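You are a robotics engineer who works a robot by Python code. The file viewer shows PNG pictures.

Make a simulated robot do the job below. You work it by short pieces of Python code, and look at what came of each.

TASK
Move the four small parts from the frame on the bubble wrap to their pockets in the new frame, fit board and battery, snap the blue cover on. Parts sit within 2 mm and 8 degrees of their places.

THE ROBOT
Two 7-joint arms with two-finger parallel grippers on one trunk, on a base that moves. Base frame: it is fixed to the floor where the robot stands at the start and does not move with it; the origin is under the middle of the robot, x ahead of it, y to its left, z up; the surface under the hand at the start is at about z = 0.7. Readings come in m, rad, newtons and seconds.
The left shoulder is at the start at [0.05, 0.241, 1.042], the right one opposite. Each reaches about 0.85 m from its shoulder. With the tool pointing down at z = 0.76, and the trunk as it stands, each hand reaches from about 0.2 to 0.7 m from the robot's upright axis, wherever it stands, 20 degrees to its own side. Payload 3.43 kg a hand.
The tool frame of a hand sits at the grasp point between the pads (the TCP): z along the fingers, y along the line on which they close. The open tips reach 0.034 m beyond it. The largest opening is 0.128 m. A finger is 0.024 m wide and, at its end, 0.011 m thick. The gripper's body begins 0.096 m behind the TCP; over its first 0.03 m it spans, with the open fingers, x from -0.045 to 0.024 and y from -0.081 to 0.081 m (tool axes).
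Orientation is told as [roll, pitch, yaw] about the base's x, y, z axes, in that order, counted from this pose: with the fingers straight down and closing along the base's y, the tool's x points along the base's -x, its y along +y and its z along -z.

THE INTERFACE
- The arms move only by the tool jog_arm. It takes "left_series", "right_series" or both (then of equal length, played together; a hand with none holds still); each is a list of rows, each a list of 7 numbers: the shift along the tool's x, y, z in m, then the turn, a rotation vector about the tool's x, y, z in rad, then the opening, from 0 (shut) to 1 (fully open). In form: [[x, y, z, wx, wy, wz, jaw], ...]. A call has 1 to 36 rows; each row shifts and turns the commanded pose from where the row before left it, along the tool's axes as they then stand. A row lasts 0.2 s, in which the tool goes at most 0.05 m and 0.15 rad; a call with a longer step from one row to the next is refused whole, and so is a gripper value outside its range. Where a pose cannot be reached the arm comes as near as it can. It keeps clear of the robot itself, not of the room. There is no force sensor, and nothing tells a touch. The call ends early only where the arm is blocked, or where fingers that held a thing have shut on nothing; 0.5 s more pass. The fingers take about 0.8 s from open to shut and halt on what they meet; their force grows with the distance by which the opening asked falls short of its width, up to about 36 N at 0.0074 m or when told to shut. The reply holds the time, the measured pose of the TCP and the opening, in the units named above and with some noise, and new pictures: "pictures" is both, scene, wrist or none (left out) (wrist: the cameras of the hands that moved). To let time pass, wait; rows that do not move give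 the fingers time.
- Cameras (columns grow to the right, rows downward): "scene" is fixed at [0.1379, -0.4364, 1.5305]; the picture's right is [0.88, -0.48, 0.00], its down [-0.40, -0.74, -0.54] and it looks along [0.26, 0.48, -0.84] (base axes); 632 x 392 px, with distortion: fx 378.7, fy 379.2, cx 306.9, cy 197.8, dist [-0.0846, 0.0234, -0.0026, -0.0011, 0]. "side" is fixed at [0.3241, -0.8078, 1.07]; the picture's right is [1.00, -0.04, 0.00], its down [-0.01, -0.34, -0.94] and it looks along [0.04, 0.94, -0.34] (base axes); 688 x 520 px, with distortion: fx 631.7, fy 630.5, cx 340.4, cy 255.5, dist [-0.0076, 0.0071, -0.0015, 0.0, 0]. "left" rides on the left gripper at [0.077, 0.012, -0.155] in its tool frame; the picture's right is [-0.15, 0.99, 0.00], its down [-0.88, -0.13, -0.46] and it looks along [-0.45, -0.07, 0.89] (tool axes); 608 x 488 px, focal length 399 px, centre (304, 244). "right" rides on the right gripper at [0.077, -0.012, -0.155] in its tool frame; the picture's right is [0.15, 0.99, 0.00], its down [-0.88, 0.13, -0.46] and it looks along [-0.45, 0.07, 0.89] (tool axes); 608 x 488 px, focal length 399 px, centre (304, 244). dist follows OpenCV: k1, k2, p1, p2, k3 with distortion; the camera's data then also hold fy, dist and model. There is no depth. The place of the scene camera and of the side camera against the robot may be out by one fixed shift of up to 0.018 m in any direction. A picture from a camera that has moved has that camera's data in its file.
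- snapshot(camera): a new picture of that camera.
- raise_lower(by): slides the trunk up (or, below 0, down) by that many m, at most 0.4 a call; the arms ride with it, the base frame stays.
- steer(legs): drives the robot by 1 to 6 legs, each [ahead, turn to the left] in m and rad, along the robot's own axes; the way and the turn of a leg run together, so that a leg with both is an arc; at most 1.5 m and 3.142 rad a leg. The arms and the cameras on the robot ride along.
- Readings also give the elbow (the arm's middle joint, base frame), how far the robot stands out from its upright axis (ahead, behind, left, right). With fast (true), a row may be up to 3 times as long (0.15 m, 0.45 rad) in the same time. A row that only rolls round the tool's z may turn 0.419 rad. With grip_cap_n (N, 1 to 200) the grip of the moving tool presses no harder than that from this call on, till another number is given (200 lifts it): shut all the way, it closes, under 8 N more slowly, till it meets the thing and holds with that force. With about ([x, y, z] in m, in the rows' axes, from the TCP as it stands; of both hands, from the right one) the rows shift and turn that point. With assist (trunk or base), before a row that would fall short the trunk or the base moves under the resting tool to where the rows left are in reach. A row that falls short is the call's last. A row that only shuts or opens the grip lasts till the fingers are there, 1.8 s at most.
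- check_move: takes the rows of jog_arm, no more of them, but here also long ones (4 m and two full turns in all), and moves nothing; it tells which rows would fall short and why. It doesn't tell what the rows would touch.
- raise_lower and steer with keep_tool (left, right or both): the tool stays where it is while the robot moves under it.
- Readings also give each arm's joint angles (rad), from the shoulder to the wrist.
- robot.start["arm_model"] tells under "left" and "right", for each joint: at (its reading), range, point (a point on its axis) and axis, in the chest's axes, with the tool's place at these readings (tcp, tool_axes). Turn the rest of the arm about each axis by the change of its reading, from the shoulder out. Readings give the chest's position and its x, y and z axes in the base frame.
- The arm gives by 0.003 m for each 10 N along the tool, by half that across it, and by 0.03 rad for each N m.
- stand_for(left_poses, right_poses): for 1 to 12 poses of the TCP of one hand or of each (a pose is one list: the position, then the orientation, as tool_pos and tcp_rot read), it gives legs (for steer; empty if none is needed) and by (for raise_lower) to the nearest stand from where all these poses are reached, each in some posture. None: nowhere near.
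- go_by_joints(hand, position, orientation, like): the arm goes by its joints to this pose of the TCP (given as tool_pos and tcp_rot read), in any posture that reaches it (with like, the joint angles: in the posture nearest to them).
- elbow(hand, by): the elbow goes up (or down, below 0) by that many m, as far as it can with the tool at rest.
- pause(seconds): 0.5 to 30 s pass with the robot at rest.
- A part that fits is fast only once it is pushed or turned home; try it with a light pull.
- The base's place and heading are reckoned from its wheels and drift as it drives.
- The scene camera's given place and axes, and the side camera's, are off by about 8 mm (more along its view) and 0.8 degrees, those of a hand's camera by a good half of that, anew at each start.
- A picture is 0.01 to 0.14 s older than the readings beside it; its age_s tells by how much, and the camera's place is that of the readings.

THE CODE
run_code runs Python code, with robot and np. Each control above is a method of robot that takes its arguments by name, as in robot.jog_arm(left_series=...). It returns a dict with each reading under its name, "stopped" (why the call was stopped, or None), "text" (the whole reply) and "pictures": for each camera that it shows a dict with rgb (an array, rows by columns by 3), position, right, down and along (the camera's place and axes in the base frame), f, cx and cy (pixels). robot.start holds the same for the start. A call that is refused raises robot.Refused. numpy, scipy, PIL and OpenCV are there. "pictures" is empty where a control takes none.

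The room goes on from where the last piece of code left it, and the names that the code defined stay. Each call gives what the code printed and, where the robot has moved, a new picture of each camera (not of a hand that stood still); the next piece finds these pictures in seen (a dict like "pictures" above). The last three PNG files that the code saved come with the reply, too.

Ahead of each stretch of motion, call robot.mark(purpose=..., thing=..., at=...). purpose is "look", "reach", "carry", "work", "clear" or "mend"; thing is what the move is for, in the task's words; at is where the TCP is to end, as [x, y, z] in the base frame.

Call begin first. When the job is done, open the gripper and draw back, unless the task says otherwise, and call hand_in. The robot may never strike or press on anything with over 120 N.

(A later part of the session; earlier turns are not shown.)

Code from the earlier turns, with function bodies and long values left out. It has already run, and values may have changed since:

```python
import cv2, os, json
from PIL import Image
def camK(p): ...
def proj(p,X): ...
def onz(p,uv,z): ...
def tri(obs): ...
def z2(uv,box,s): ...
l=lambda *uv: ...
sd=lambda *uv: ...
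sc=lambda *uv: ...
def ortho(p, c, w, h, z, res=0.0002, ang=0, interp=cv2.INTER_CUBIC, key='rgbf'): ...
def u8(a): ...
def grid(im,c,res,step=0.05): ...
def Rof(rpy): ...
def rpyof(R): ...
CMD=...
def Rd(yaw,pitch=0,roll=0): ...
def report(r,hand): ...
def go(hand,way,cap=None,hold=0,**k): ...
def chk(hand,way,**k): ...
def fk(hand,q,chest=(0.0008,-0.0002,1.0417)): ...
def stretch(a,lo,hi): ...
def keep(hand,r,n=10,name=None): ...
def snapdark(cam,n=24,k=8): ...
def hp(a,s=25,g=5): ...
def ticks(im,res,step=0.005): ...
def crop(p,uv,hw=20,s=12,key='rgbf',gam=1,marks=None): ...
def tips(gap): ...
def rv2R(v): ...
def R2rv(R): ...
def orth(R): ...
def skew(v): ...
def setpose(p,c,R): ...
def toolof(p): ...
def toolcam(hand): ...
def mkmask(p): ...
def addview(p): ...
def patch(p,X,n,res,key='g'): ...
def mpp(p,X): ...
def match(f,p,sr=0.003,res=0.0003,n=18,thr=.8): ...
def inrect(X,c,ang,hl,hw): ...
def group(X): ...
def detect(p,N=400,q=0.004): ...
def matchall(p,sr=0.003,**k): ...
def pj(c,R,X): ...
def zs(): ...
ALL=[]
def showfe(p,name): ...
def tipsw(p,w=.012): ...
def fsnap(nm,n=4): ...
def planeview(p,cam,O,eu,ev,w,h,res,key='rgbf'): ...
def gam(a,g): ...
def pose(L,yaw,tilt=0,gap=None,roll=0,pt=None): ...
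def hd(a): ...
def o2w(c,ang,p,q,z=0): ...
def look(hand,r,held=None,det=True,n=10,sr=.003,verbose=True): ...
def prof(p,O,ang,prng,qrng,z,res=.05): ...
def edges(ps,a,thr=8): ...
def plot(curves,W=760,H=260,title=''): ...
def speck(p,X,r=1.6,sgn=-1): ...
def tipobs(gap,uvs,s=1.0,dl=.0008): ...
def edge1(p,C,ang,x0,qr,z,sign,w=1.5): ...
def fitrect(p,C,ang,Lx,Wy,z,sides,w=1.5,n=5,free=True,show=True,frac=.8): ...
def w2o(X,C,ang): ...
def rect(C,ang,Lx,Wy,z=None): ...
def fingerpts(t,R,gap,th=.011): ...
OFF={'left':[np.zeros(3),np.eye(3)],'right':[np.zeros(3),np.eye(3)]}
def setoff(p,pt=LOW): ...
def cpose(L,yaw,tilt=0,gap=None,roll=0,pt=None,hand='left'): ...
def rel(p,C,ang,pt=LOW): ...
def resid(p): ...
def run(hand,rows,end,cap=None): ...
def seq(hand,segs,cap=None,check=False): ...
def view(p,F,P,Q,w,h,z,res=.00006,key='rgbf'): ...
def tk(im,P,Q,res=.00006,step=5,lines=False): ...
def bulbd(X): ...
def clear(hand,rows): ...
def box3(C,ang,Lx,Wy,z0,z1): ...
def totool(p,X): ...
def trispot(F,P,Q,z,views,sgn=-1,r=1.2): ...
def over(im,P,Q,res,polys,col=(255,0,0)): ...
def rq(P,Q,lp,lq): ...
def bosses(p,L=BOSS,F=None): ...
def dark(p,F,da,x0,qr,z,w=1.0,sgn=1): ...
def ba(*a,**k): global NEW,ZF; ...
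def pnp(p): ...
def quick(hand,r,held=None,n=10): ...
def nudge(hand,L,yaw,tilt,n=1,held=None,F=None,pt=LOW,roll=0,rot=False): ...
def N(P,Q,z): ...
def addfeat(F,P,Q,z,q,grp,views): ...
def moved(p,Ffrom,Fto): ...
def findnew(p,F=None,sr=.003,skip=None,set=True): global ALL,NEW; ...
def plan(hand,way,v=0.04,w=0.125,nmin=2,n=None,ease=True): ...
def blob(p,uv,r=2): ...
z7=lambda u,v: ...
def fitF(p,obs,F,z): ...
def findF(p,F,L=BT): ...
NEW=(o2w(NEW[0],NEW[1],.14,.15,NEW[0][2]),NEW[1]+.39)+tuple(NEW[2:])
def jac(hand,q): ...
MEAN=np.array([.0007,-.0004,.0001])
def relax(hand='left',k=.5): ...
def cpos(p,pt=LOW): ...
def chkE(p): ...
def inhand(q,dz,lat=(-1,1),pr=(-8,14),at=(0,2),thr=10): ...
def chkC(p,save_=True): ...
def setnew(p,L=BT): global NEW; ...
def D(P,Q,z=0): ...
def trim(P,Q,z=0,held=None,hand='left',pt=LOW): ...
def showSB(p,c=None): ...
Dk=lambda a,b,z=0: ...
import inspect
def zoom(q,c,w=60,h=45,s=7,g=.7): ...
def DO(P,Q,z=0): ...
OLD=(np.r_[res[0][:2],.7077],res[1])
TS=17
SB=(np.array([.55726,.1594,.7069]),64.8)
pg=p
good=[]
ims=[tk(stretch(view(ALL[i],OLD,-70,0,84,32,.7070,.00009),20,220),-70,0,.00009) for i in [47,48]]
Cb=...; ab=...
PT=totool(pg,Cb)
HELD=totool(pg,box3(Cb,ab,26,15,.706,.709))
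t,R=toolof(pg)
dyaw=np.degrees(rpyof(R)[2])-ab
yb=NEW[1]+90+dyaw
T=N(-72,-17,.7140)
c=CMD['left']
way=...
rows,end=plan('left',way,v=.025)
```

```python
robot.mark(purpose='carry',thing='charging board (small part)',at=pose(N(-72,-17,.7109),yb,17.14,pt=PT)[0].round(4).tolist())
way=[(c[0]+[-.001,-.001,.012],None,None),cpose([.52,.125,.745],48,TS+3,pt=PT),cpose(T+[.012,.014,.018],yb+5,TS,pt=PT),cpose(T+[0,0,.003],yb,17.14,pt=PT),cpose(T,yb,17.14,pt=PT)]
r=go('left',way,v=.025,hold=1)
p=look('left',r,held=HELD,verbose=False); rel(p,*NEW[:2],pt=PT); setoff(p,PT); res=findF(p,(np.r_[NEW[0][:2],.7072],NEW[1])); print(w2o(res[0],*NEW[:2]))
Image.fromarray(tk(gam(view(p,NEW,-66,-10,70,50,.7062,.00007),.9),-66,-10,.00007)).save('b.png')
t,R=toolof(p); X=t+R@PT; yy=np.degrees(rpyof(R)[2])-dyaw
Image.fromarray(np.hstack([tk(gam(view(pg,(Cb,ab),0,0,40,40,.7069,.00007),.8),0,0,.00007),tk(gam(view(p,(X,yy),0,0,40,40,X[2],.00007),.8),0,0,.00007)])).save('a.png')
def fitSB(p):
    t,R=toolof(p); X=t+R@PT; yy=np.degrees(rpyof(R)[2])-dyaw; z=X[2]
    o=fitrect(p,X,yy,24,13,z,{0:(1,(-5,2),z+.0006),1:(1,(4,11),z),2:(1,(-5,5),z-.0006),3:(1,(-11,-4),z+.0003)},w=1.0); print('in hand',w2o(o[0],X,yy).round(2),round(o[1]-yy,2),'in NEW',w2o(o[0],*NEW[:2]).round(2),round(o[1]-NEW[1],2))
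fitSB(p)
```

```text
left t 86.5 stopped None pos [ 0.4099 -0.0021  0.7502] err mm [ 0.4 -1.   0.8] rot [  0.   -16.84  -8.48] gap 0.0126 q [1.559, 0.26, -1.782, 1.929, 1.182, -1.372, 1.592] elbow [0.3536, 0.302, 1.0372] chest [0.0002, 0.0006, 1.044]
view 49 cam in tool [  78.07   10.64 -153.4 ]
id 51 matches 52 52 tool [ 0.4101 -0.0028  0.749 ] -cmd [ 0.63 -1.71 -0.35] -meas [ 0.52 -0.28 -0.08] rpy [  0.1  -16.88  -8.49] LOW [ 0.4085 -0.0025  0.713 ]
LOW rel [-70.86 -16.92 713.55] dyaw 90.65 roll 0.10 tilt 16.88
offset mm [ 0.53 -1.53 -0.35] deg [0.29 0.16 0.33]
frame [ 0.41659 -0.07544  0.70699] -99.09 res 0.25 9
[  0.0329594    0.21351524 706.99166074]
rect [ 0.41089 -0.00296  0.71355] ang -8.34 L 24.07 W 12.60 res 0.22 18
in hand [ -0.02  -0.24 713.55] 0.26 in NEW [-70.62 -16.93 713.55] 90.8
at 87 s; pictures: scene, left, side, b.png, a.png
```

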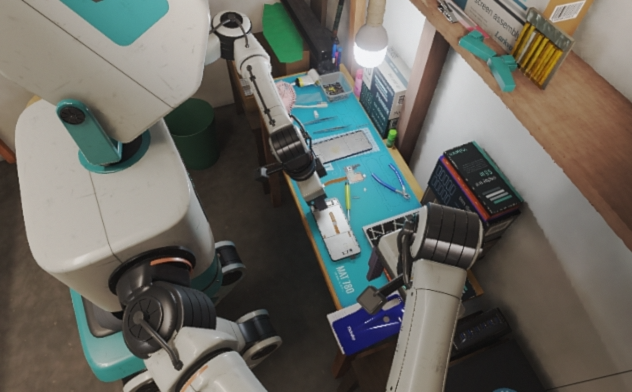

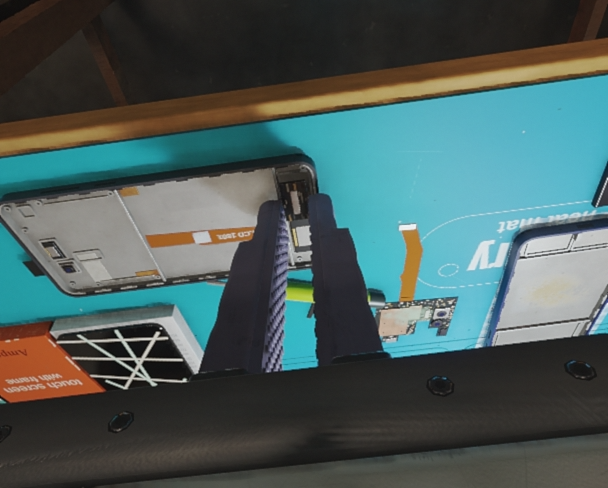

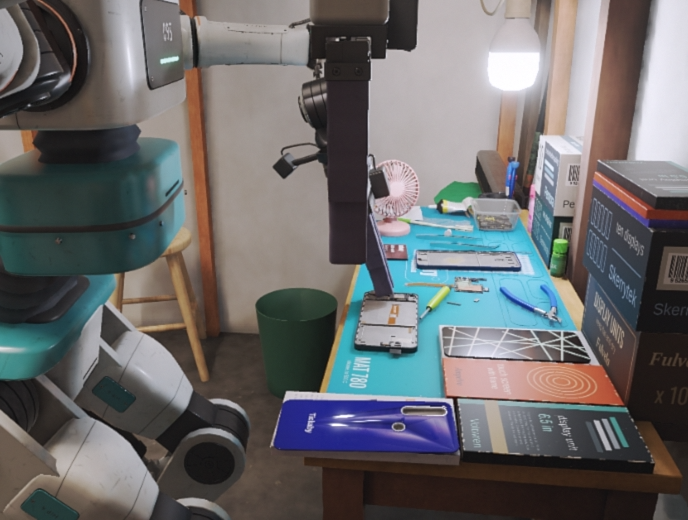

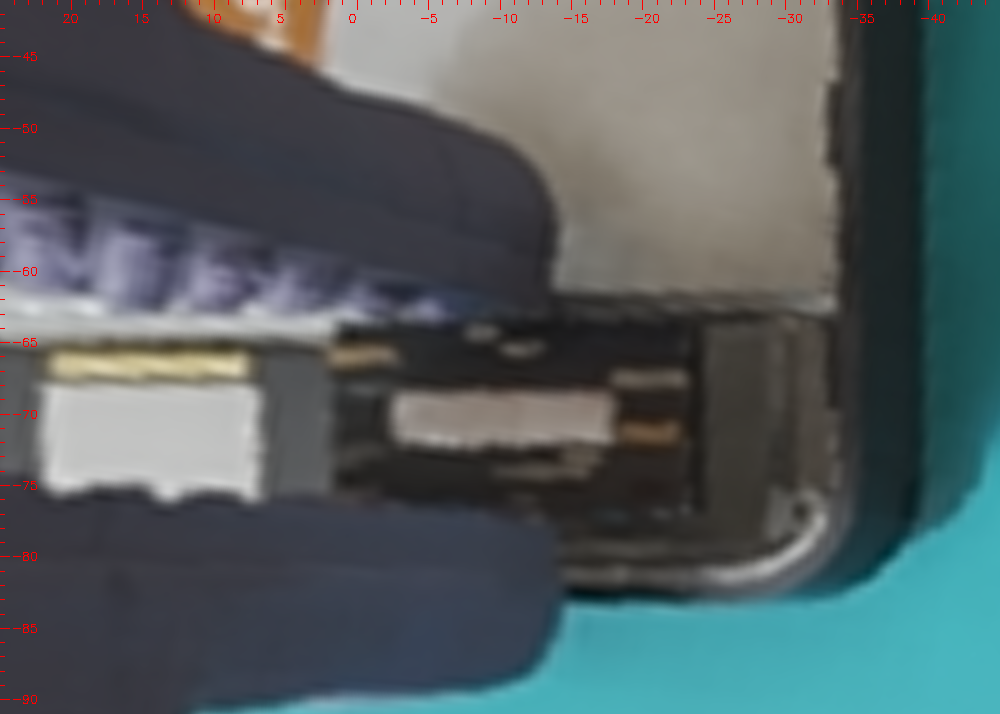

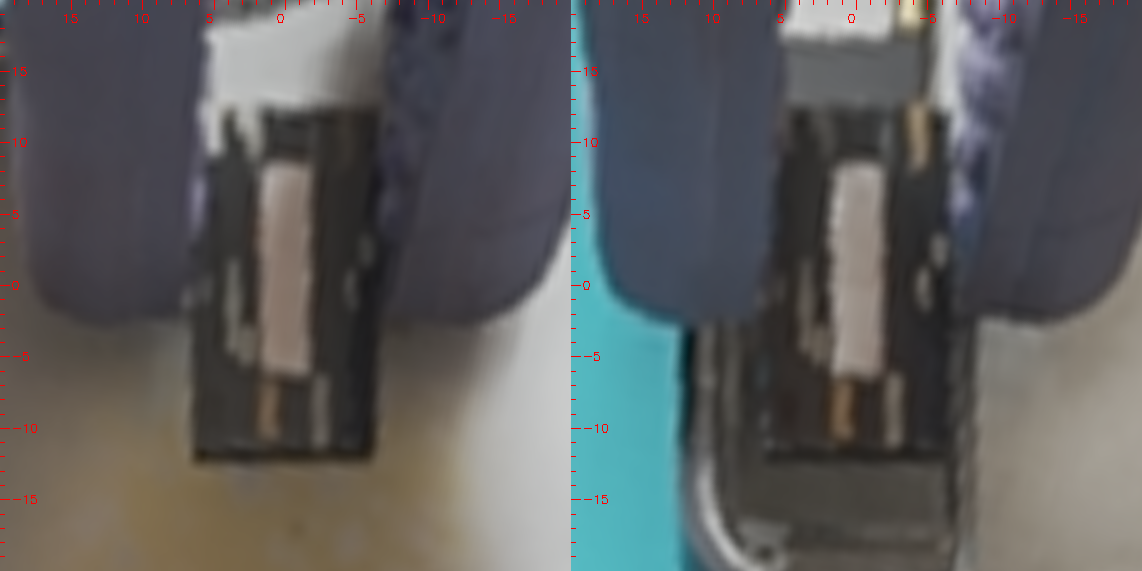

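```python
relax(); OFF['left'][0][2]=-.0001
w=cpose(N(-72,-17,.7109),yb,17.14,pt=PT)
r=go('left',[w],n=2,hold=2)
p=quick('left',r,held=HELD); rel(p,*NEW[:2],pt=PT); setoff(p,PT); res=findF(p,(np.r_[NEW[0][:2],.7072],NEW[1])); print(w2o(res[0],*NEW[:2]))
Image.fromarray(tk(gam(view(p,NEW,-66,-10,70,50,.7062,.00007),.7),-66,-10,.00007)).save('b.png'); fitSB(p)
```

```text
left t 87.4 stopped None pos [ 0.4115 -0.0017  0.7475] err mm [ 2.2 -1.3  1. ] rot [ -0.17 -17.42  -9.57] gap 0.0126 q [1.553, 0.269, -1.789, 1.936, 1.164, -1.358, 1.576] elbow [0.3572, 0.3038, 1.0336] chest [0.0002, 0.0006, 1.044]
view 50 cam in tool [  76.65   11.15 -154.56]
id 52 matches 59 56 -meas [-0.28 -0.02 -0.31] LOW [ 0.4102 -0.0018  0.7108]
LOW rel [-71.75 -15.39 711.38] dyaw 89.65 roll -0.10 tilt 17.42
offset mm [ 2.16 -1.47  0.38] deg [ 0.15 -0.1  -0.15]
frame [ 0.41658 -0.07551  0.70693] -99.14 res 0.2 9
[  0.0994468    0.20838361 706.92930314]
rect [ 0.41254 -0.00234  0.71138] ang -9.80 L 24.24 W 12.64 res 0.22 18
in hand [ -0.01  -0.25 711.38] -0.2 in NEW [-71.49 -15.4  711.38] 89.34
at 87 s; pictures: scene, side, b.png
```

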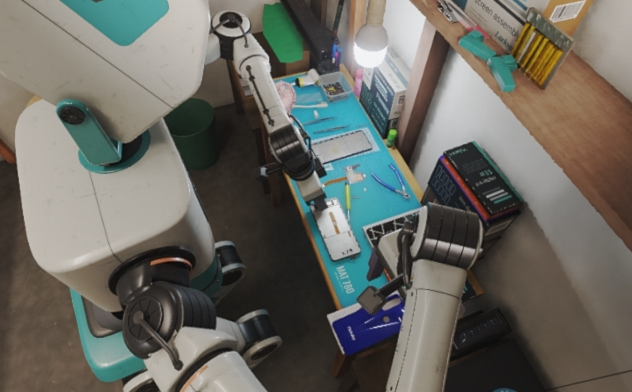

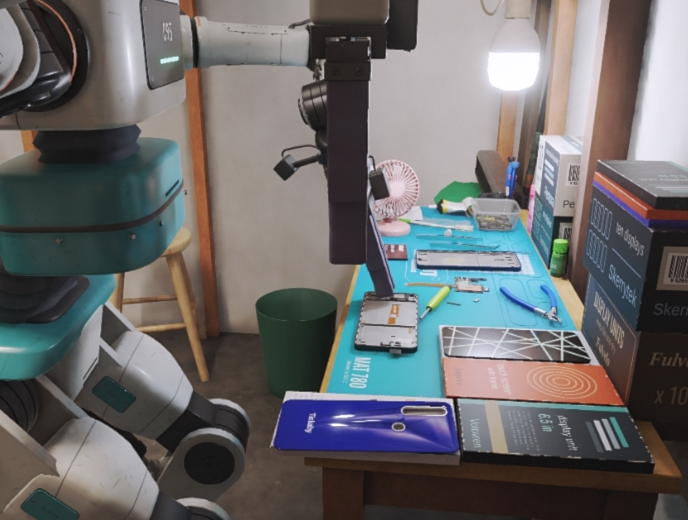

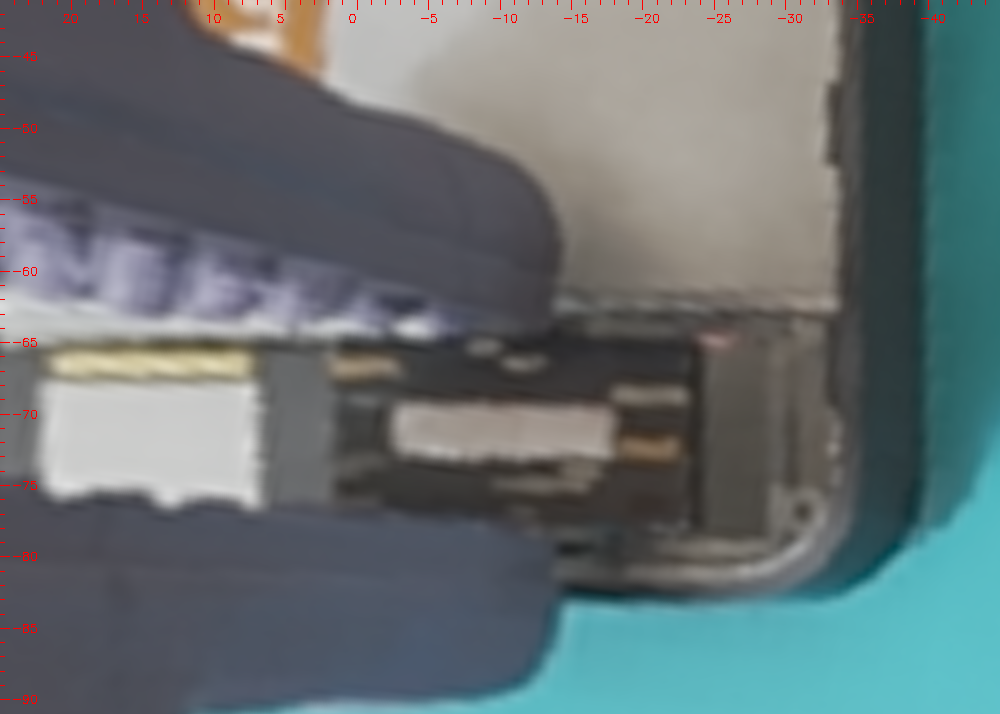

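```python
p=trim(-.1,-.6,-.2,held=HELD,pt=PT); fitSB(p)
```

```text
left t 88.1 stopped None pos [ 0.4103 -0.0009  0.7466] err mm [ 1.5 -0.7  0.3] rot [ -0.17 -17.42  -9.57] gap 0.0126 q [1.553, 0.271, -1.789, 1.943, 1.162, -1.36, 1.581] elbow [0.3572, 0.3038, 1.0336] chest [0.0002, 0.0006, 1.044]
view 51 cam in tool [  77.2    10.57 -156.2 ]
id 53 matches 55 53 -meas [-0.07  0.08 -0.18] LOW [ 0.4087 -0.0012  0.7108]
LOW rel [-72.17 -16.97 711.35] dyaw 89.66 roll -0.12 tilt 17.44
offset mm [ 1.24 -0.99  0.55] deg [ 0.13 -0.11 -0.14]
rect [ 0.41159 -0.00156  0.71135] ang -8.78 L 25.30 W 13.13 res 0.23 17
in hand [  0.51  -0.06 711.35] 0.81 in NEW [-72.11 -16.47 711.35] 90.36
at 88 s; pictures: scene, side
```

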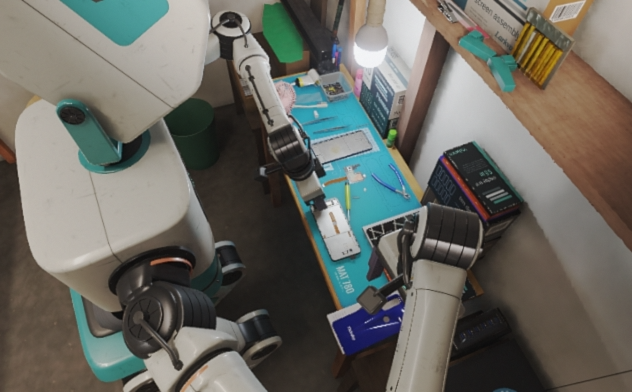

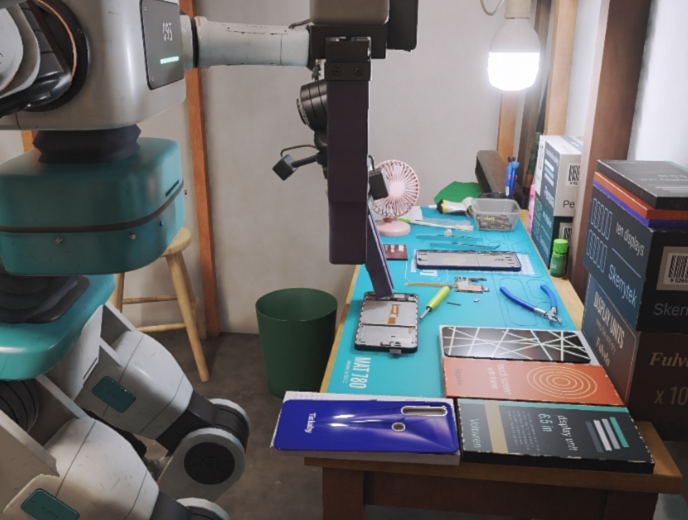

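```python
res=findF(p,(np.r_[NEW[0][:2],.7072],NEW[1])); d=w2o(res[0],*NEW[:2]); print(d)
if abs(d[0])<.35 and abs(d[1])<.45:
    r=seq('left',[0.019])
    p=quick('left',r); rel(p,*NEW[:2],pt=PT); setoff(p)
    res=findF(p,(np.r_[NEW[0][:2],.7072],NEW[1])); print(w2o(res[0],*NEW[:2]))
    Image.fromarray(tk(gam(view(p,NEW,-69,-14,56,36,.7067,.00005),.6),-69,-14,.00005)).save('b.png')
```

```text
frame [ 0.41666 -0.07558  0.7068 ] -99.09 res 0.23 9
[  0.15903933   0.30015631 706.7999268 ]
left t 88.9 stopped None pos [ 0.4104 -0.0009  0.7466] err mm [ 1.6 -0.7  0.3] rot [ -0.17 -17.42  -9.57] gap 0.0183 q [1.553, 0.271, -1.789, 1.943, 1.164, -1.36, 1.581] elbow [0.3572, 0.3038, 1.0336] chest [0.0002, 0.0006, 1.044]
view 52 cam in tool [  77.3    10.55 -156.23]
id 54 matches 48 46 -meas [-0.06  0.17 -0.21] LOW [ 0.4087 -0.0011  0.7108]
LOW rel [-72.26 -16.94 711.31] dyaw 89.65 roll -0.14 tilt 17.43
offset mm [ 1.3  -0.9   0.51] deg [ 0.11 -0.11 -0.15]
frame [ 0.41664 -0.07547  0.70688] -99.1 res 0.22 9
[  0.05996388   0.26209985 706.88454303]
at 89 s; pictures: scene, left, side, b.png
```

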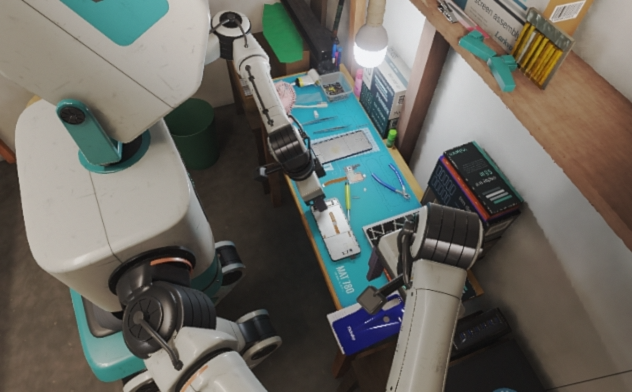

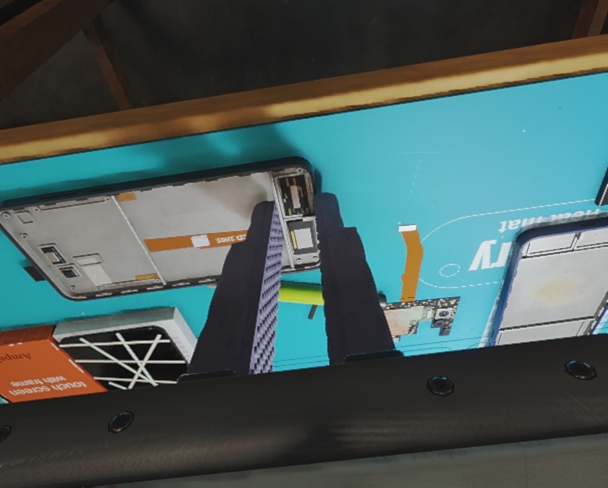

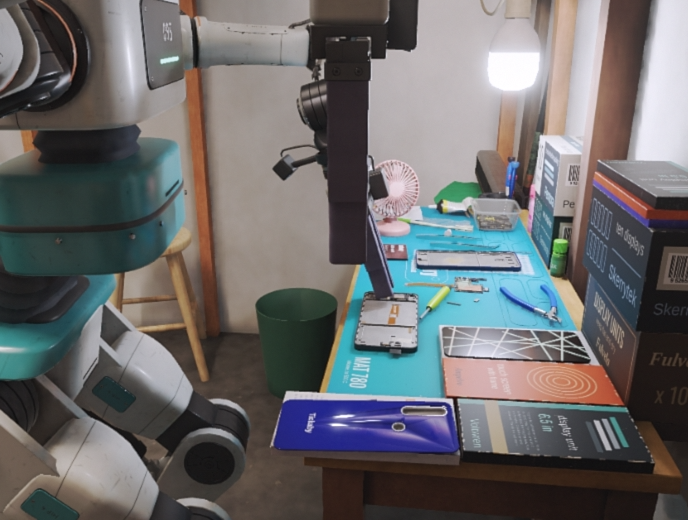

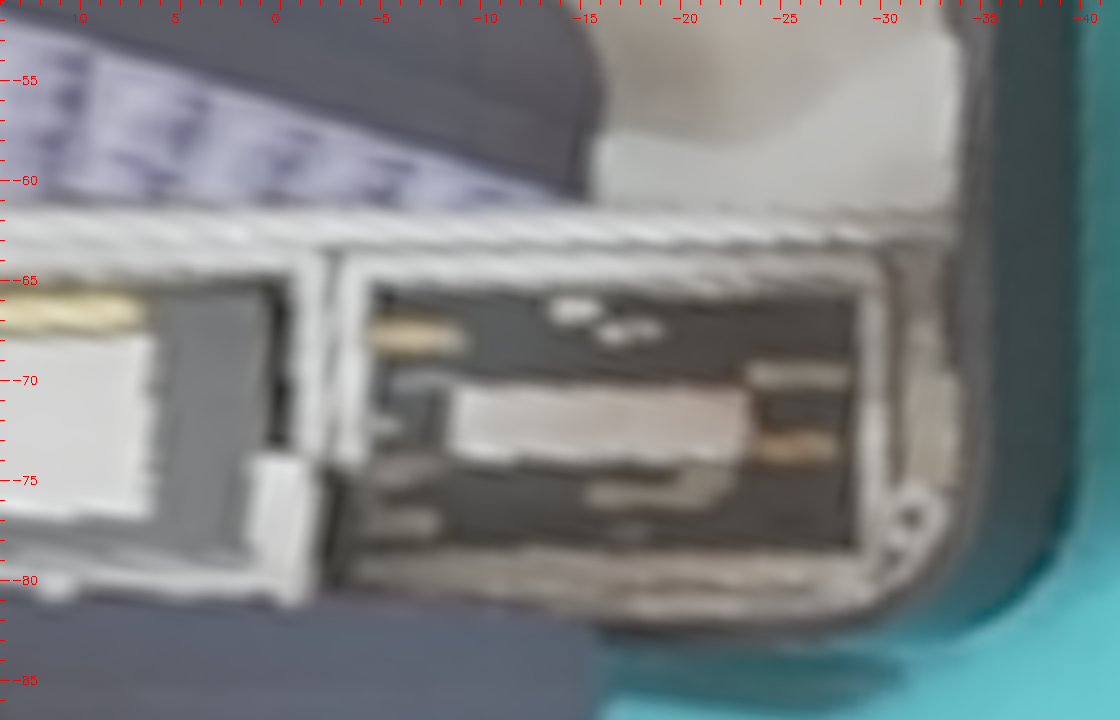

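```python
MB=(np.array([.548,.047,.7036]),-10.)
good=[]
for q in ALL:
    uv=proj(q,np.array([o2w(MB[0],MB[1],a,b,.704) for a in(-23,23) for b in (-27,27)]))
    if (uv[:,0]>0).all() and (uv[:,0]<607).all() and (uv[:,1]>0).all() and (uv[:,1]<480).all() and all(q['mask'][int(v),int(u)] for u,v in uv): good.append(q['id']); print(q['id'],(q['position']-MB[0]).round(3))
ims=[tk(gam(view(ALL[i],MB,0,0,72,64,.7036,.0001),.8),0,0,.0001) for i in [3,30,47,38]]
Image.fromarray(np.vstack([np.hstack(ims[i:i+2]) for i in range(0,4,2)])).save('a.png')
ims=[tk(gam(view(ALL[i],NEW,48,0,82,72,.7062,.00011),.9),48,0,.00011) for i in [3,36,54]]+[tk(gam(view(ALL[48],OLD,48,0,82,72,.7070,.00011),.9),48,0,.00011)]
Image.fromarray(np.vstack([np.hstack(ims[i:i+2]) for i in range(0,4,2)])).save('b.png')
```

```text
1 [-0.188 -0.132  0.465]
47 [-0.132  0.138  0.139]
at 89 s; pictures: a.png, b.png
```

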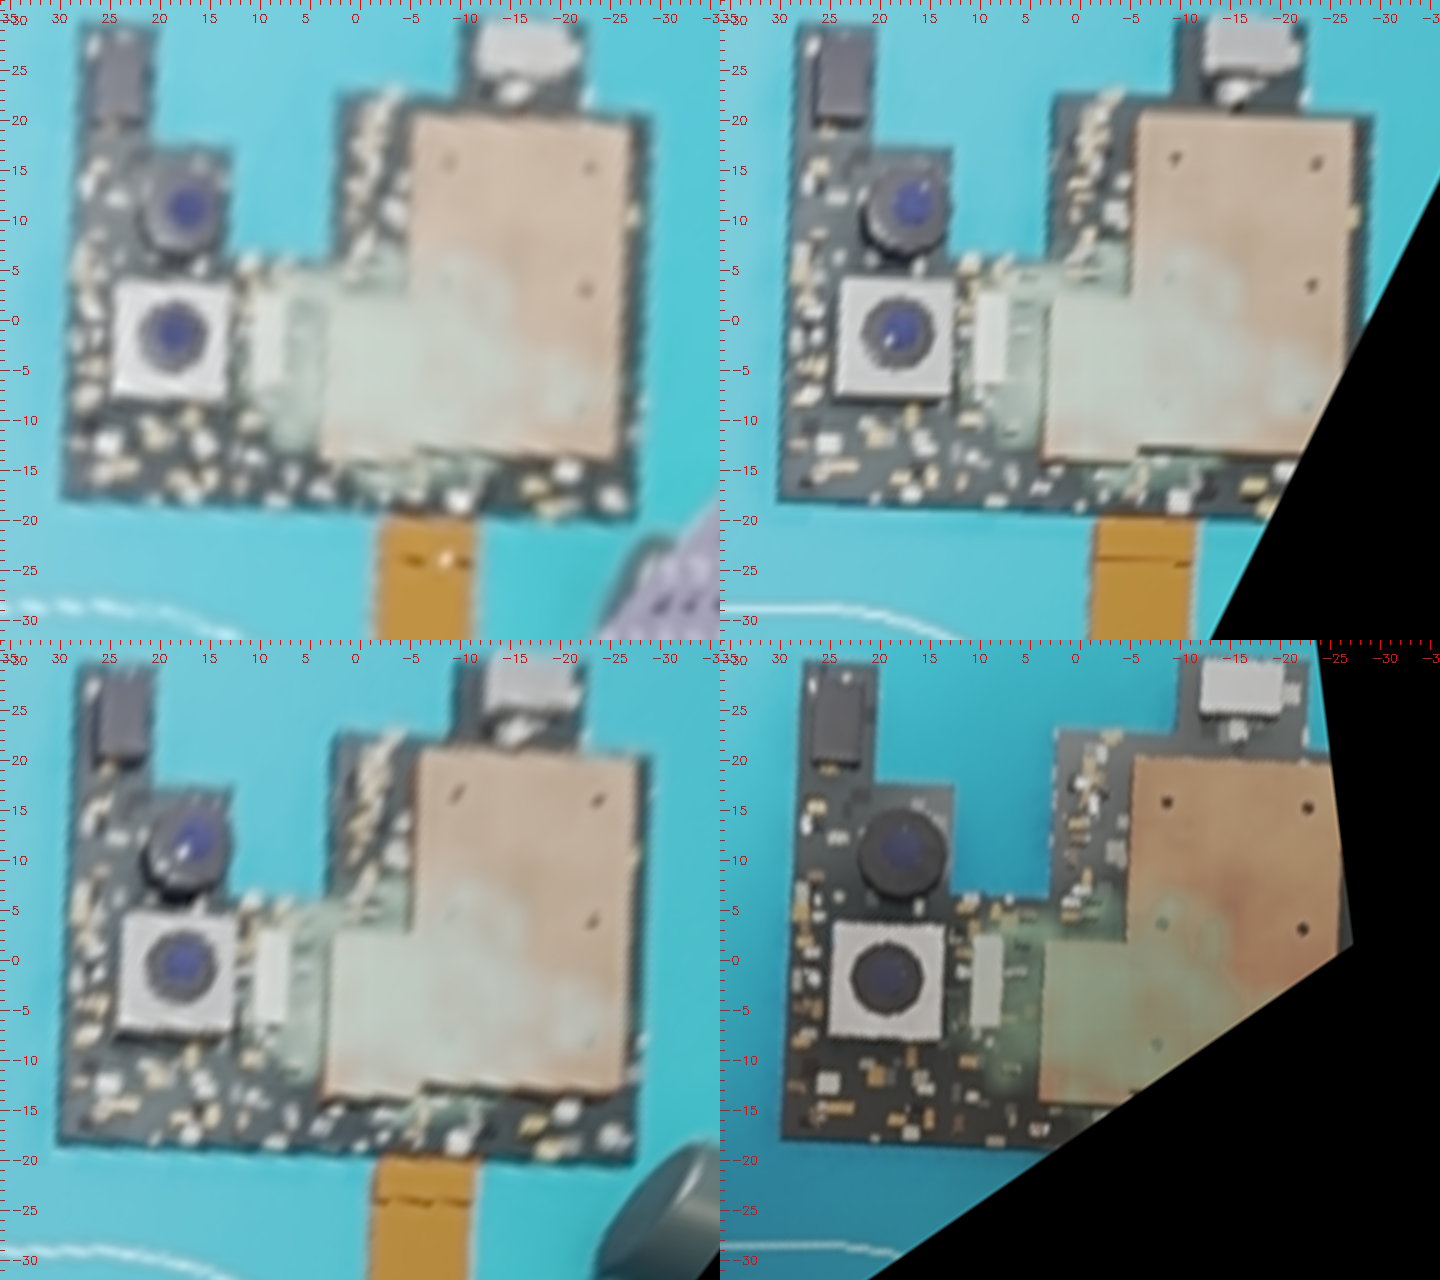

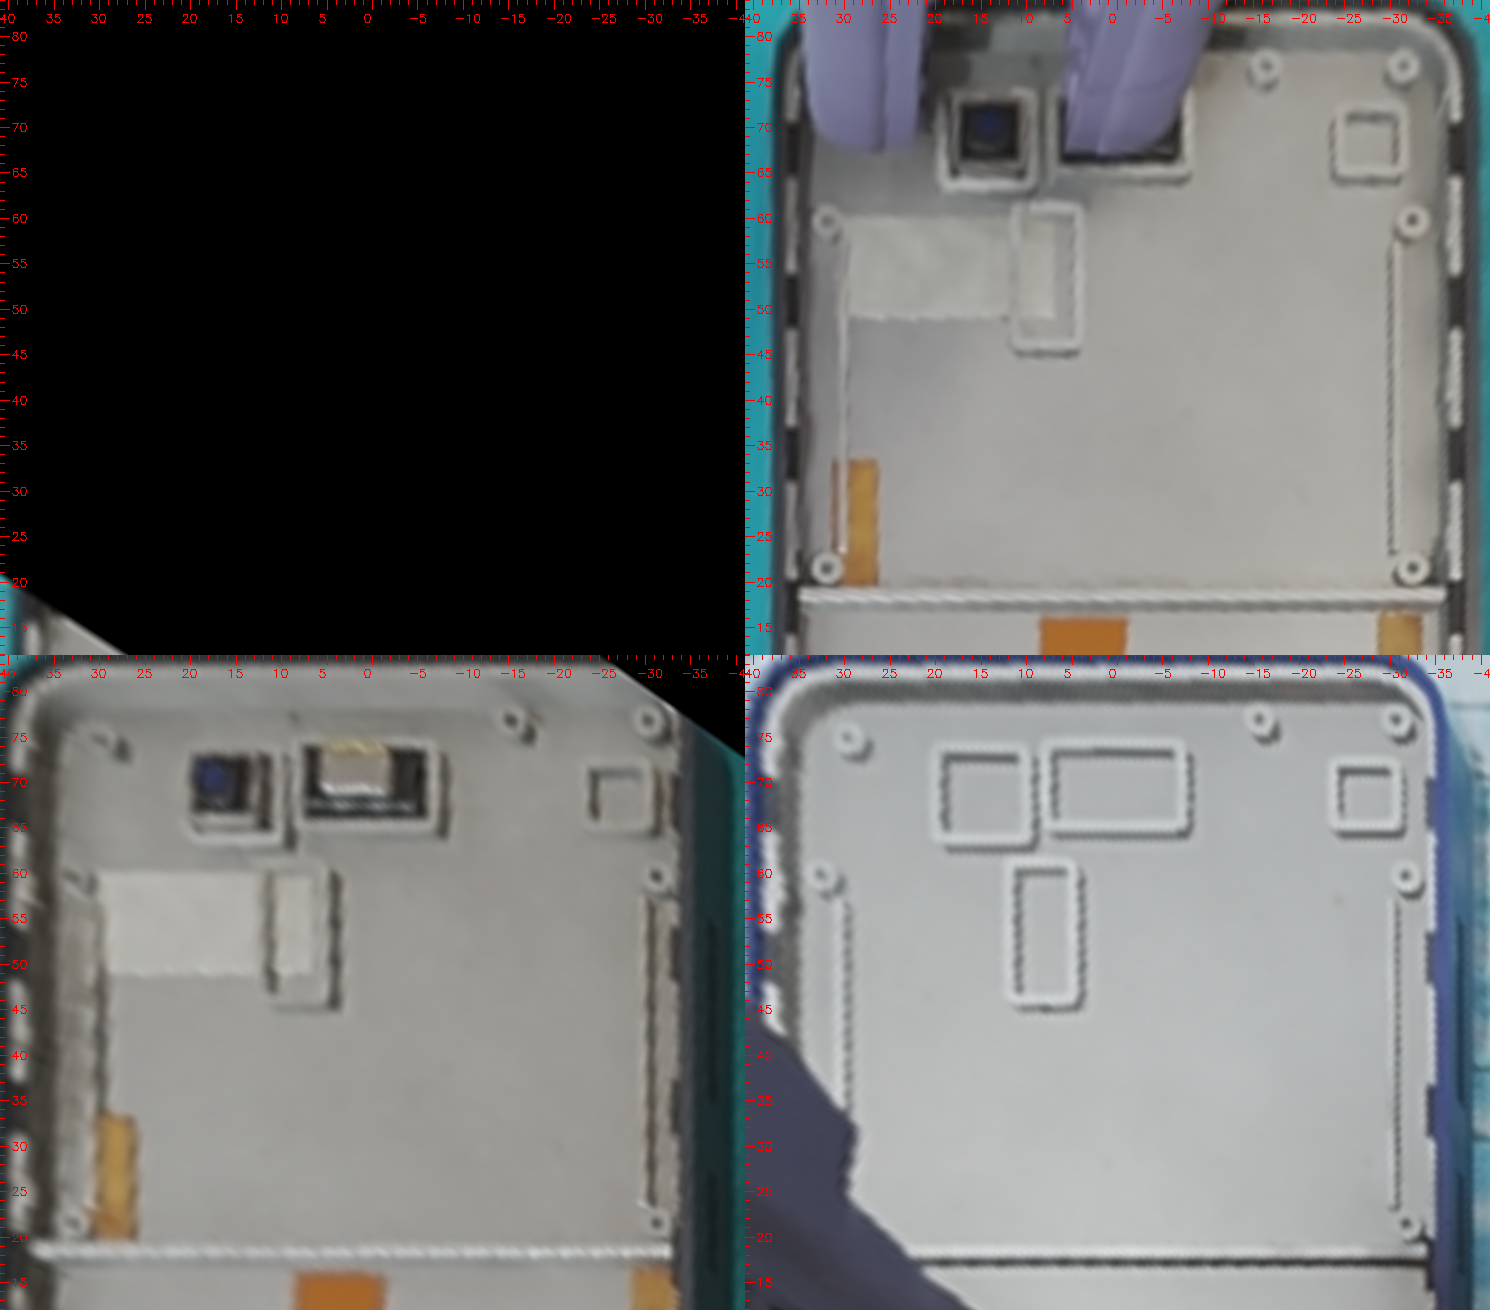

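```python
MB=(o2w(MB[0],MB[1],-19.05,1.1,.7036),-12.1)
for q in ALL:
    uv=proj(q,np.array([o2w(MB[0],MB[1],a,-7,.704) for a in(-3,-30,-65)]))
    ok=[(0<u<607 and 0<v<400) for u,v in uv]
    if sum(ok)>=2: print(q['id'],ok,(q['position']-MB[0]).round(3))
ims=[tk(gam(view(ALL[i],MB,-36,-5,36,92,.7030,.00012),.8),-36,-5,.00012) for i in [1,3,47,54,41]]
Image.fromarray(np.hstack(ims)).save('a.png')
s=fsnap('side',8); sc=fsnap('scene',8)
X=o2w(MB[0],MB[1],-15,-5,.704)
def zoomf(q,c,w=60,h=45,s=7,g=.9):
    uv=proj(q,c); u,v=int(uv[0]),int(uv[1]); im=q['rgbf'][max(0,v-h):v+h,max(0,u-w):u+w]
    return cv2.resize(u8(gam(im,g)),None,fx=s,fy=s,interpolation=cv2.INTER_CUBIC)
Image.fromarray(np.vstack([zoomf(s,X,60,30,10),zoomf(sc,X,60,30,10)])).save('b.png')
```

```text
0 [np.True_, np.True_, np.True_] [-0.198  0.275  0.429]
1 [np.True_, np.True_, np.True_] [-0.17  -0.136  0.465]
3 [np.True_, np.True_, np.True_] [-0.128  0.117  0.266]
4 [np.True_, np.True_, np.True_] [-0.122  0.149  0.177]
5 [np.True_, np.True_, np.True_] [-0.13   0.157  0.159]
6 [np.True_, np.True_, np.True_] [-0.13   0.153  0.156]
7 [np.True_, np.True_, np.True_] [-0.128  0.154  0.154]
8 [np.True_, np.True_, np.True_] [-0.094  0.147  0.169]
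9 [np.True_, np.True_, np.True_] [-0.094  0.146  0.17 ]
10 [np.True_, np.True_, np.True_] [ 0.028 -0.089  0.186]
11 [np.True_, np.True_, np.True_] [ 0.027 -0.087  0.175]
12 [np.True_, np.True_, np.True_] [ 0.026 -0.089  0.174]
13 [np.True_, np.True_, np.True_] [ 0.026 -0.09   0.174]
14 [np.True_, np.True_, np.True_] [ 0.025 -0.09   0.174]
15 [np.True_, np.True_, np.True_] [ 0.025 -0.091  0.174]
16 [np.True_, np.True_, np.True_] [ 0.024 -0.091  0.174]
17 [np.True_, np.True_, np.True_] [ 0.026 -0.09   0.174]
18 [np.True_, np.True_, np.True_] [ 0.026 -0.09   0.174]
19 [np.True_, np.True_, np.True_] [ 0.026 -0.09   0.174]
20 [np.True_, np.True_, np.True_] [ 0.053 -0.111  0.161]
21 [np.True_, np.True_, np.True_] [ 0.048 -0.093  0.175]
28 [np.True_, np.True_, np.False_] [-0.093  0.118  0.17 ]
29 [np.True_, np.True_, np.False_] [-0.092  0.124  0.163]
47 [np.True_, np.True_, np.False_] [-0.113  0.133  0.139]
51 [np.True_, np.True_, np.True_] [-0.238 -0.024  0.172]
52 [np.True_, np.True_, np.True_] [-0.237 -0.02   0.169]
53 [np.True_, np.True_, np.True_] [-0.239 -0.019  0.169]
54 [np.True_, np.True_, np.True_] [-0.239 -0.019  0.169]
at 89 s; pictures: a.png, b.png
```

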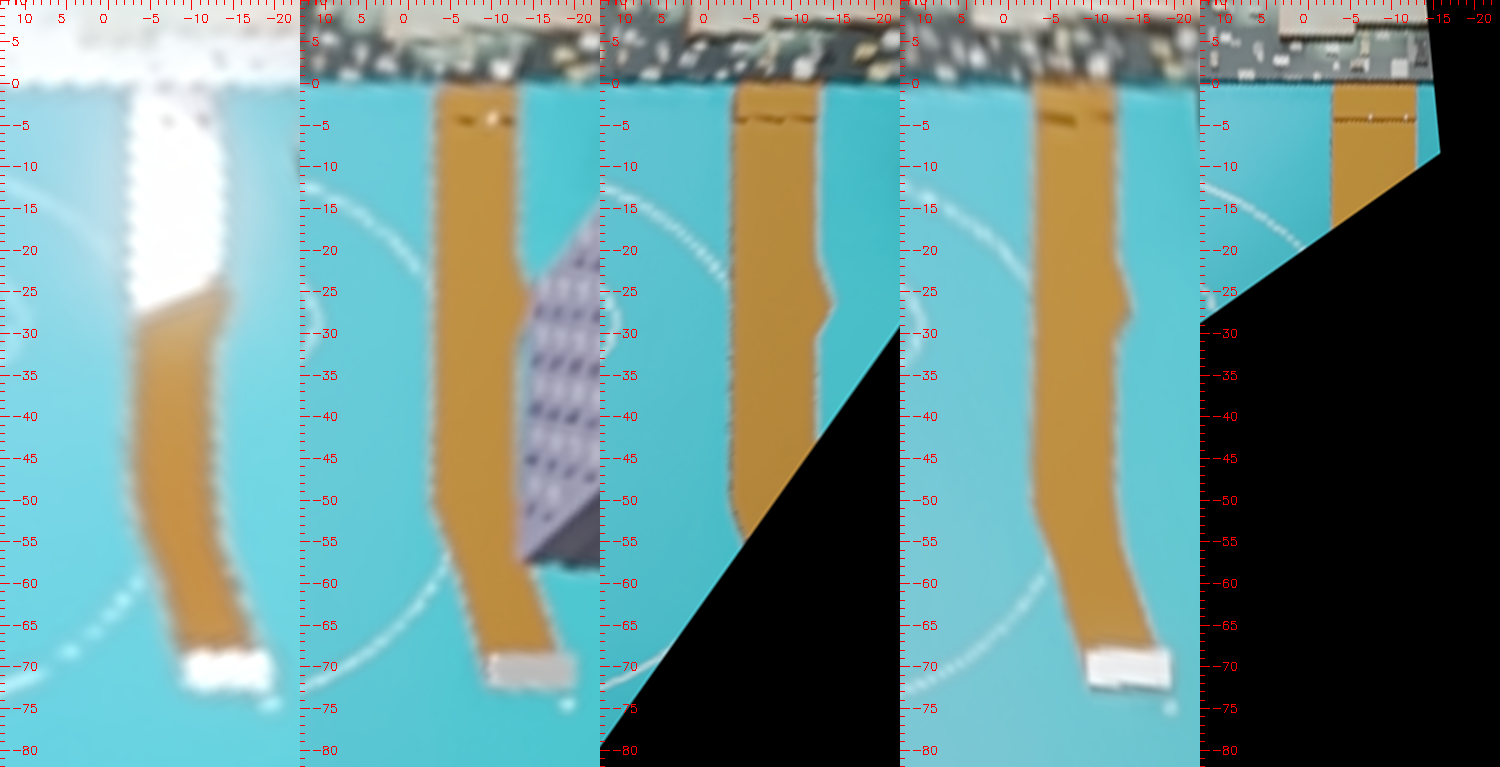

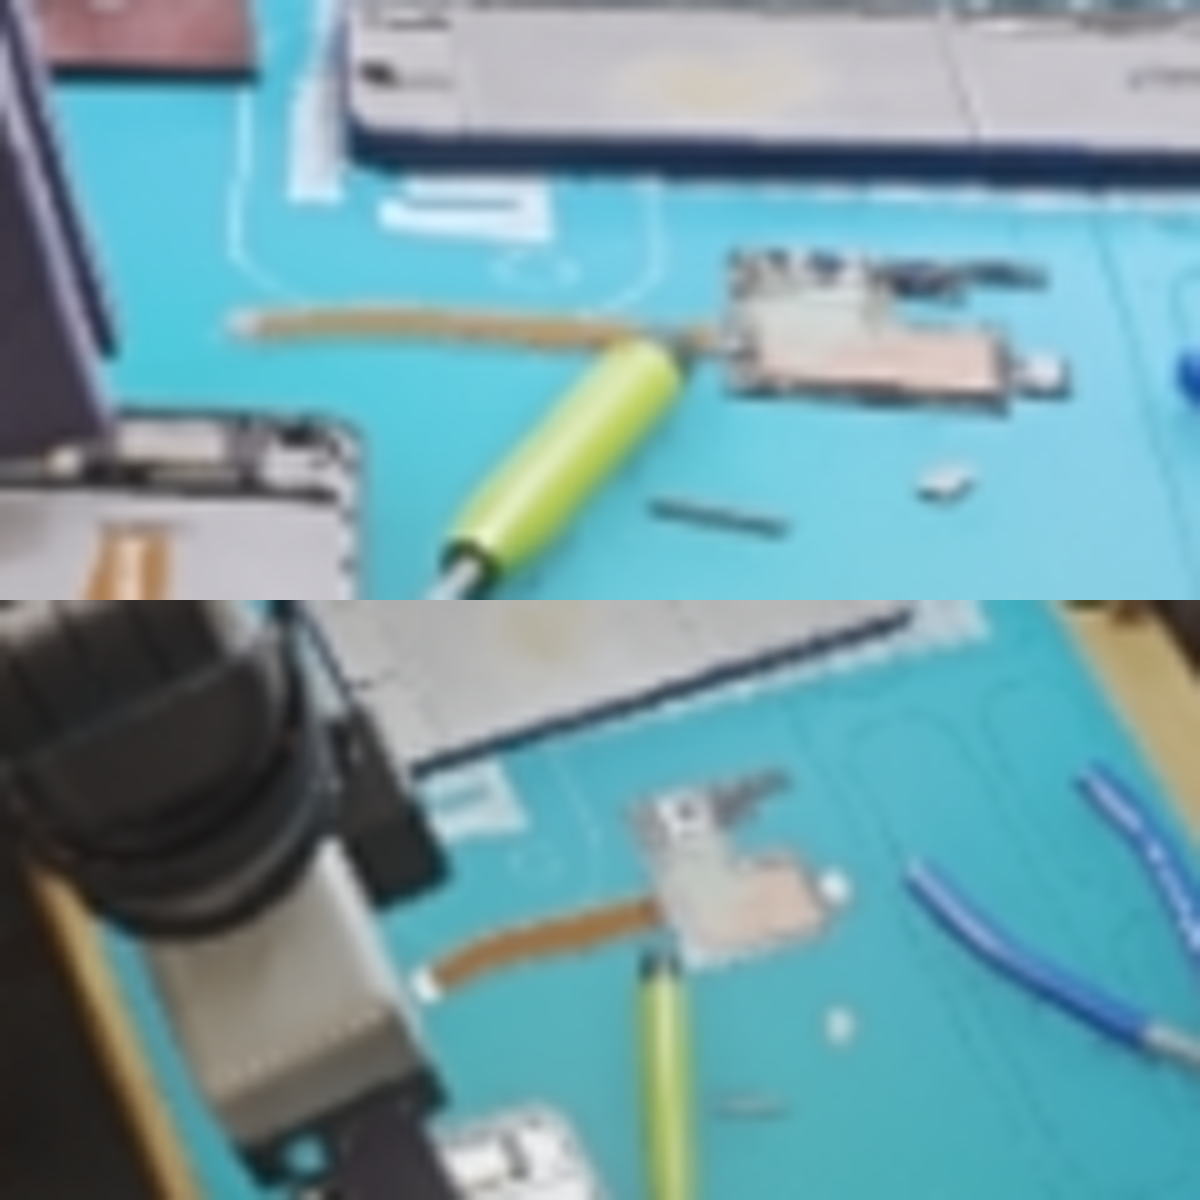

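```python
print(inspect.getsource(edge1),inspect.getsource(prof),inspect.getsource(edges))
ims=[tk(gam(view(ALL[i],MB,20,0,150,100,.7028,.0002),.8),20,0,.0002,step=10) for i in [3,47,21,1]]
Image.fromarray(np.vstack([np.hstack(ims[i:i+2]) for i in range(0,4,2)])).save('a.png')
# edges: (name, side, h, range)
EB=[('left',1,29,(-20,-3)),('left2',1,29,(-46,-28)),('right',3,29,(3,18)),('right2',3,29,(22,38)),('botL',2,0,(-27,-12)),('botR',2,0,(15,27)),('notch',0,25,(3.5,10)),('topL',0,48,(22,27.5)),('step',0,41.7,(-8,1)),('topR',0,41,(-28,-23)),('cam',0,36,(14,19))]
for i in [3,7,28,30,38,39,41,44,46,47,21,20]:
    q=ALL[i]; o=[]
    q2=dict(q); q2['rgbf']=np.repeat((q['rgbf'][...,2:3]-q['rgbf'][...,0:1])+100,3,2)
    for nm,s,h,rg in EB:
        try:
            x,g=edge1(q2,MB[0],MB[1]+90*s,h,rg,.7034,1,1.5); o.append('%s %.2f'%(nm,x) if g>15 else nm+' -')
        except Exception as e: o.append(nm+' x')
    d=w2o(q['position'],*MB); print(i,'tanP %.2f tanQ %.2f'%((d[0]-20)/(d[2]-703),d[1]/(d[2]-703)),' | '.join(o))
```

```text
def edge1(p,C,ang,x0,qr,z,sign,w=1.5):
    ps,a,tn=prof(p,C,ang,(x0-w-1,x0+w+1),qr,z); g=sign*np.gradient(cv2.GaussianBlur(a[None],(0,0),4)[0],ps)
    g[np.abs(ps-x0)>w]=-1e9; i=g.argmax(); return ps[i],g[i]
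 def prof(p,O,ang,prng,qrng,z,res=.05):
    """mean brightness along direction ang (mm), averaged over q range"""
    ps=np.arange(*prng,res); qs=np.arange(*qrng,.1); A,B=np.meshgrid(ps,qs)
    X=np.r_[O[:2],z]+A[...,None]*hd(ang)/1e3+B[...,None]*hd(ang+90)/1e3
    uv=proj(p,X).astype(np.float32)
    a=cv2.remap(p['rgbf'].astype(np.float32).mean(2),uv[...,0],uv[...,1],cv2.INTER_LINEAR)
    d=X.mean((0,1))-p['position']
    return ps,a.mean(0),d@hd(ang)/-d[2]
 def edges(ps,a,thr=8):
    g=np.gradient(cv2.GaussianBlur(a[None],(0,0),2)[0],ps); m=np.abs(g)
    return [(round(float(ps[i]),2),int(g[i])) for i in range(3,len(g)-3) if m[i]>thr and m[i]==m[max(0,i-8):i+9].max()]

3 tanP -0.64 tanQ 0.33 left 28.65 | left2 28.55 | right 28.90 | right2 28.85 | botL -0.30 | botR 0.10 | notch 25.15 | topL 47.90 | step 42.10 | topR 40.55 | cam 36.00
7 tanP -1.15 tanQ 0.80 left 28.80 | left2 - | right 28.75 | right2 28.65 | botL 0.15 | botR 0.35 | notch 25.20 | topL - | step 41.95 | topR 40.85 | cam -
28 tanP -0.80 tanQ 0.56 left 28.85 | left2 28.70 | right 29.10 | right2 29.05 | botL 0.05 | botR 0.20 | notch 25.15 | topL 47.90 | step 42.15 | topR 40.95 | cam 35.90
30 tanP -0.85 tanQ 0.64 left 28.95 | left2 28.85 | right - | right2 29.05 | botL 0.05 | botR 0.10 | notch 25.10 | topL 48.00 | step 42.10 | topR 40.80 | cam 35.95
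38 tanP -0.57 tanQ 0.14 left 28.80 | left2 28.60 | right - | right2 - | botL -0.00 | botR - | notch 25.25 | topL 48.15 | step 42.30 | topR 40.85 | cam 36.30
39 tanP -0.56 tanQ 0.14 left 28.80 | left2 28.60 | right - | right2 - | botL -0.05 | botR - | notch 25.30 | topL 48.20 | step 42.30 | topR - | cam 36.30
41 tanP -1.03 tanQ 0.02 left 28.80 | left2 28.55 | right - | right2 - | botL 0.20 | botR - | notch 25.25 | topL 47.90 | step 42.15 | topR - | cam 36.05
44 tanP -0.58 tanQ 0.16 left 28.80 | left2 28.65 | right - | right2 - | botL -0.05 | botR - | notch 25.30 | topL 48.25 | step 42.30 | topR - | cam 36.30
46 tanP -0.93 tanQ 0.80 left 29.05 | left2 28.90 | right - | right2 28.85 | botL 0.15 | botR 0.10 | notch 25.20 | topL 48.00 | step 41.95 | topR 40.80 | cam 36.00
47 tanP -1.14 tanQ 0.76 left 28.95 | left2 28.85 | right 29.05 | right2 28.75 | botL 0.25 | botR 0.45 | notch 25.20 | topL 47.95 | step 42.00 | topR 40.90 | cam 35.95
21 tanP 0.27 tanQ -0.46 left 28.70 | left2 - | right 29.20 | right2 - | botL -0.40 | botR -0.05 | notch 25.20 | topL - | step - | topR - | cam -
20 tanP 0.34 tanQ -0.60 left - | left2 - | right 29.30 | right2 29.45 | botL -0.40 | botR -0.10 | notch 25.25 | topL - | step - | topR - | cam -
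at 89 s; pictures: a.png
```

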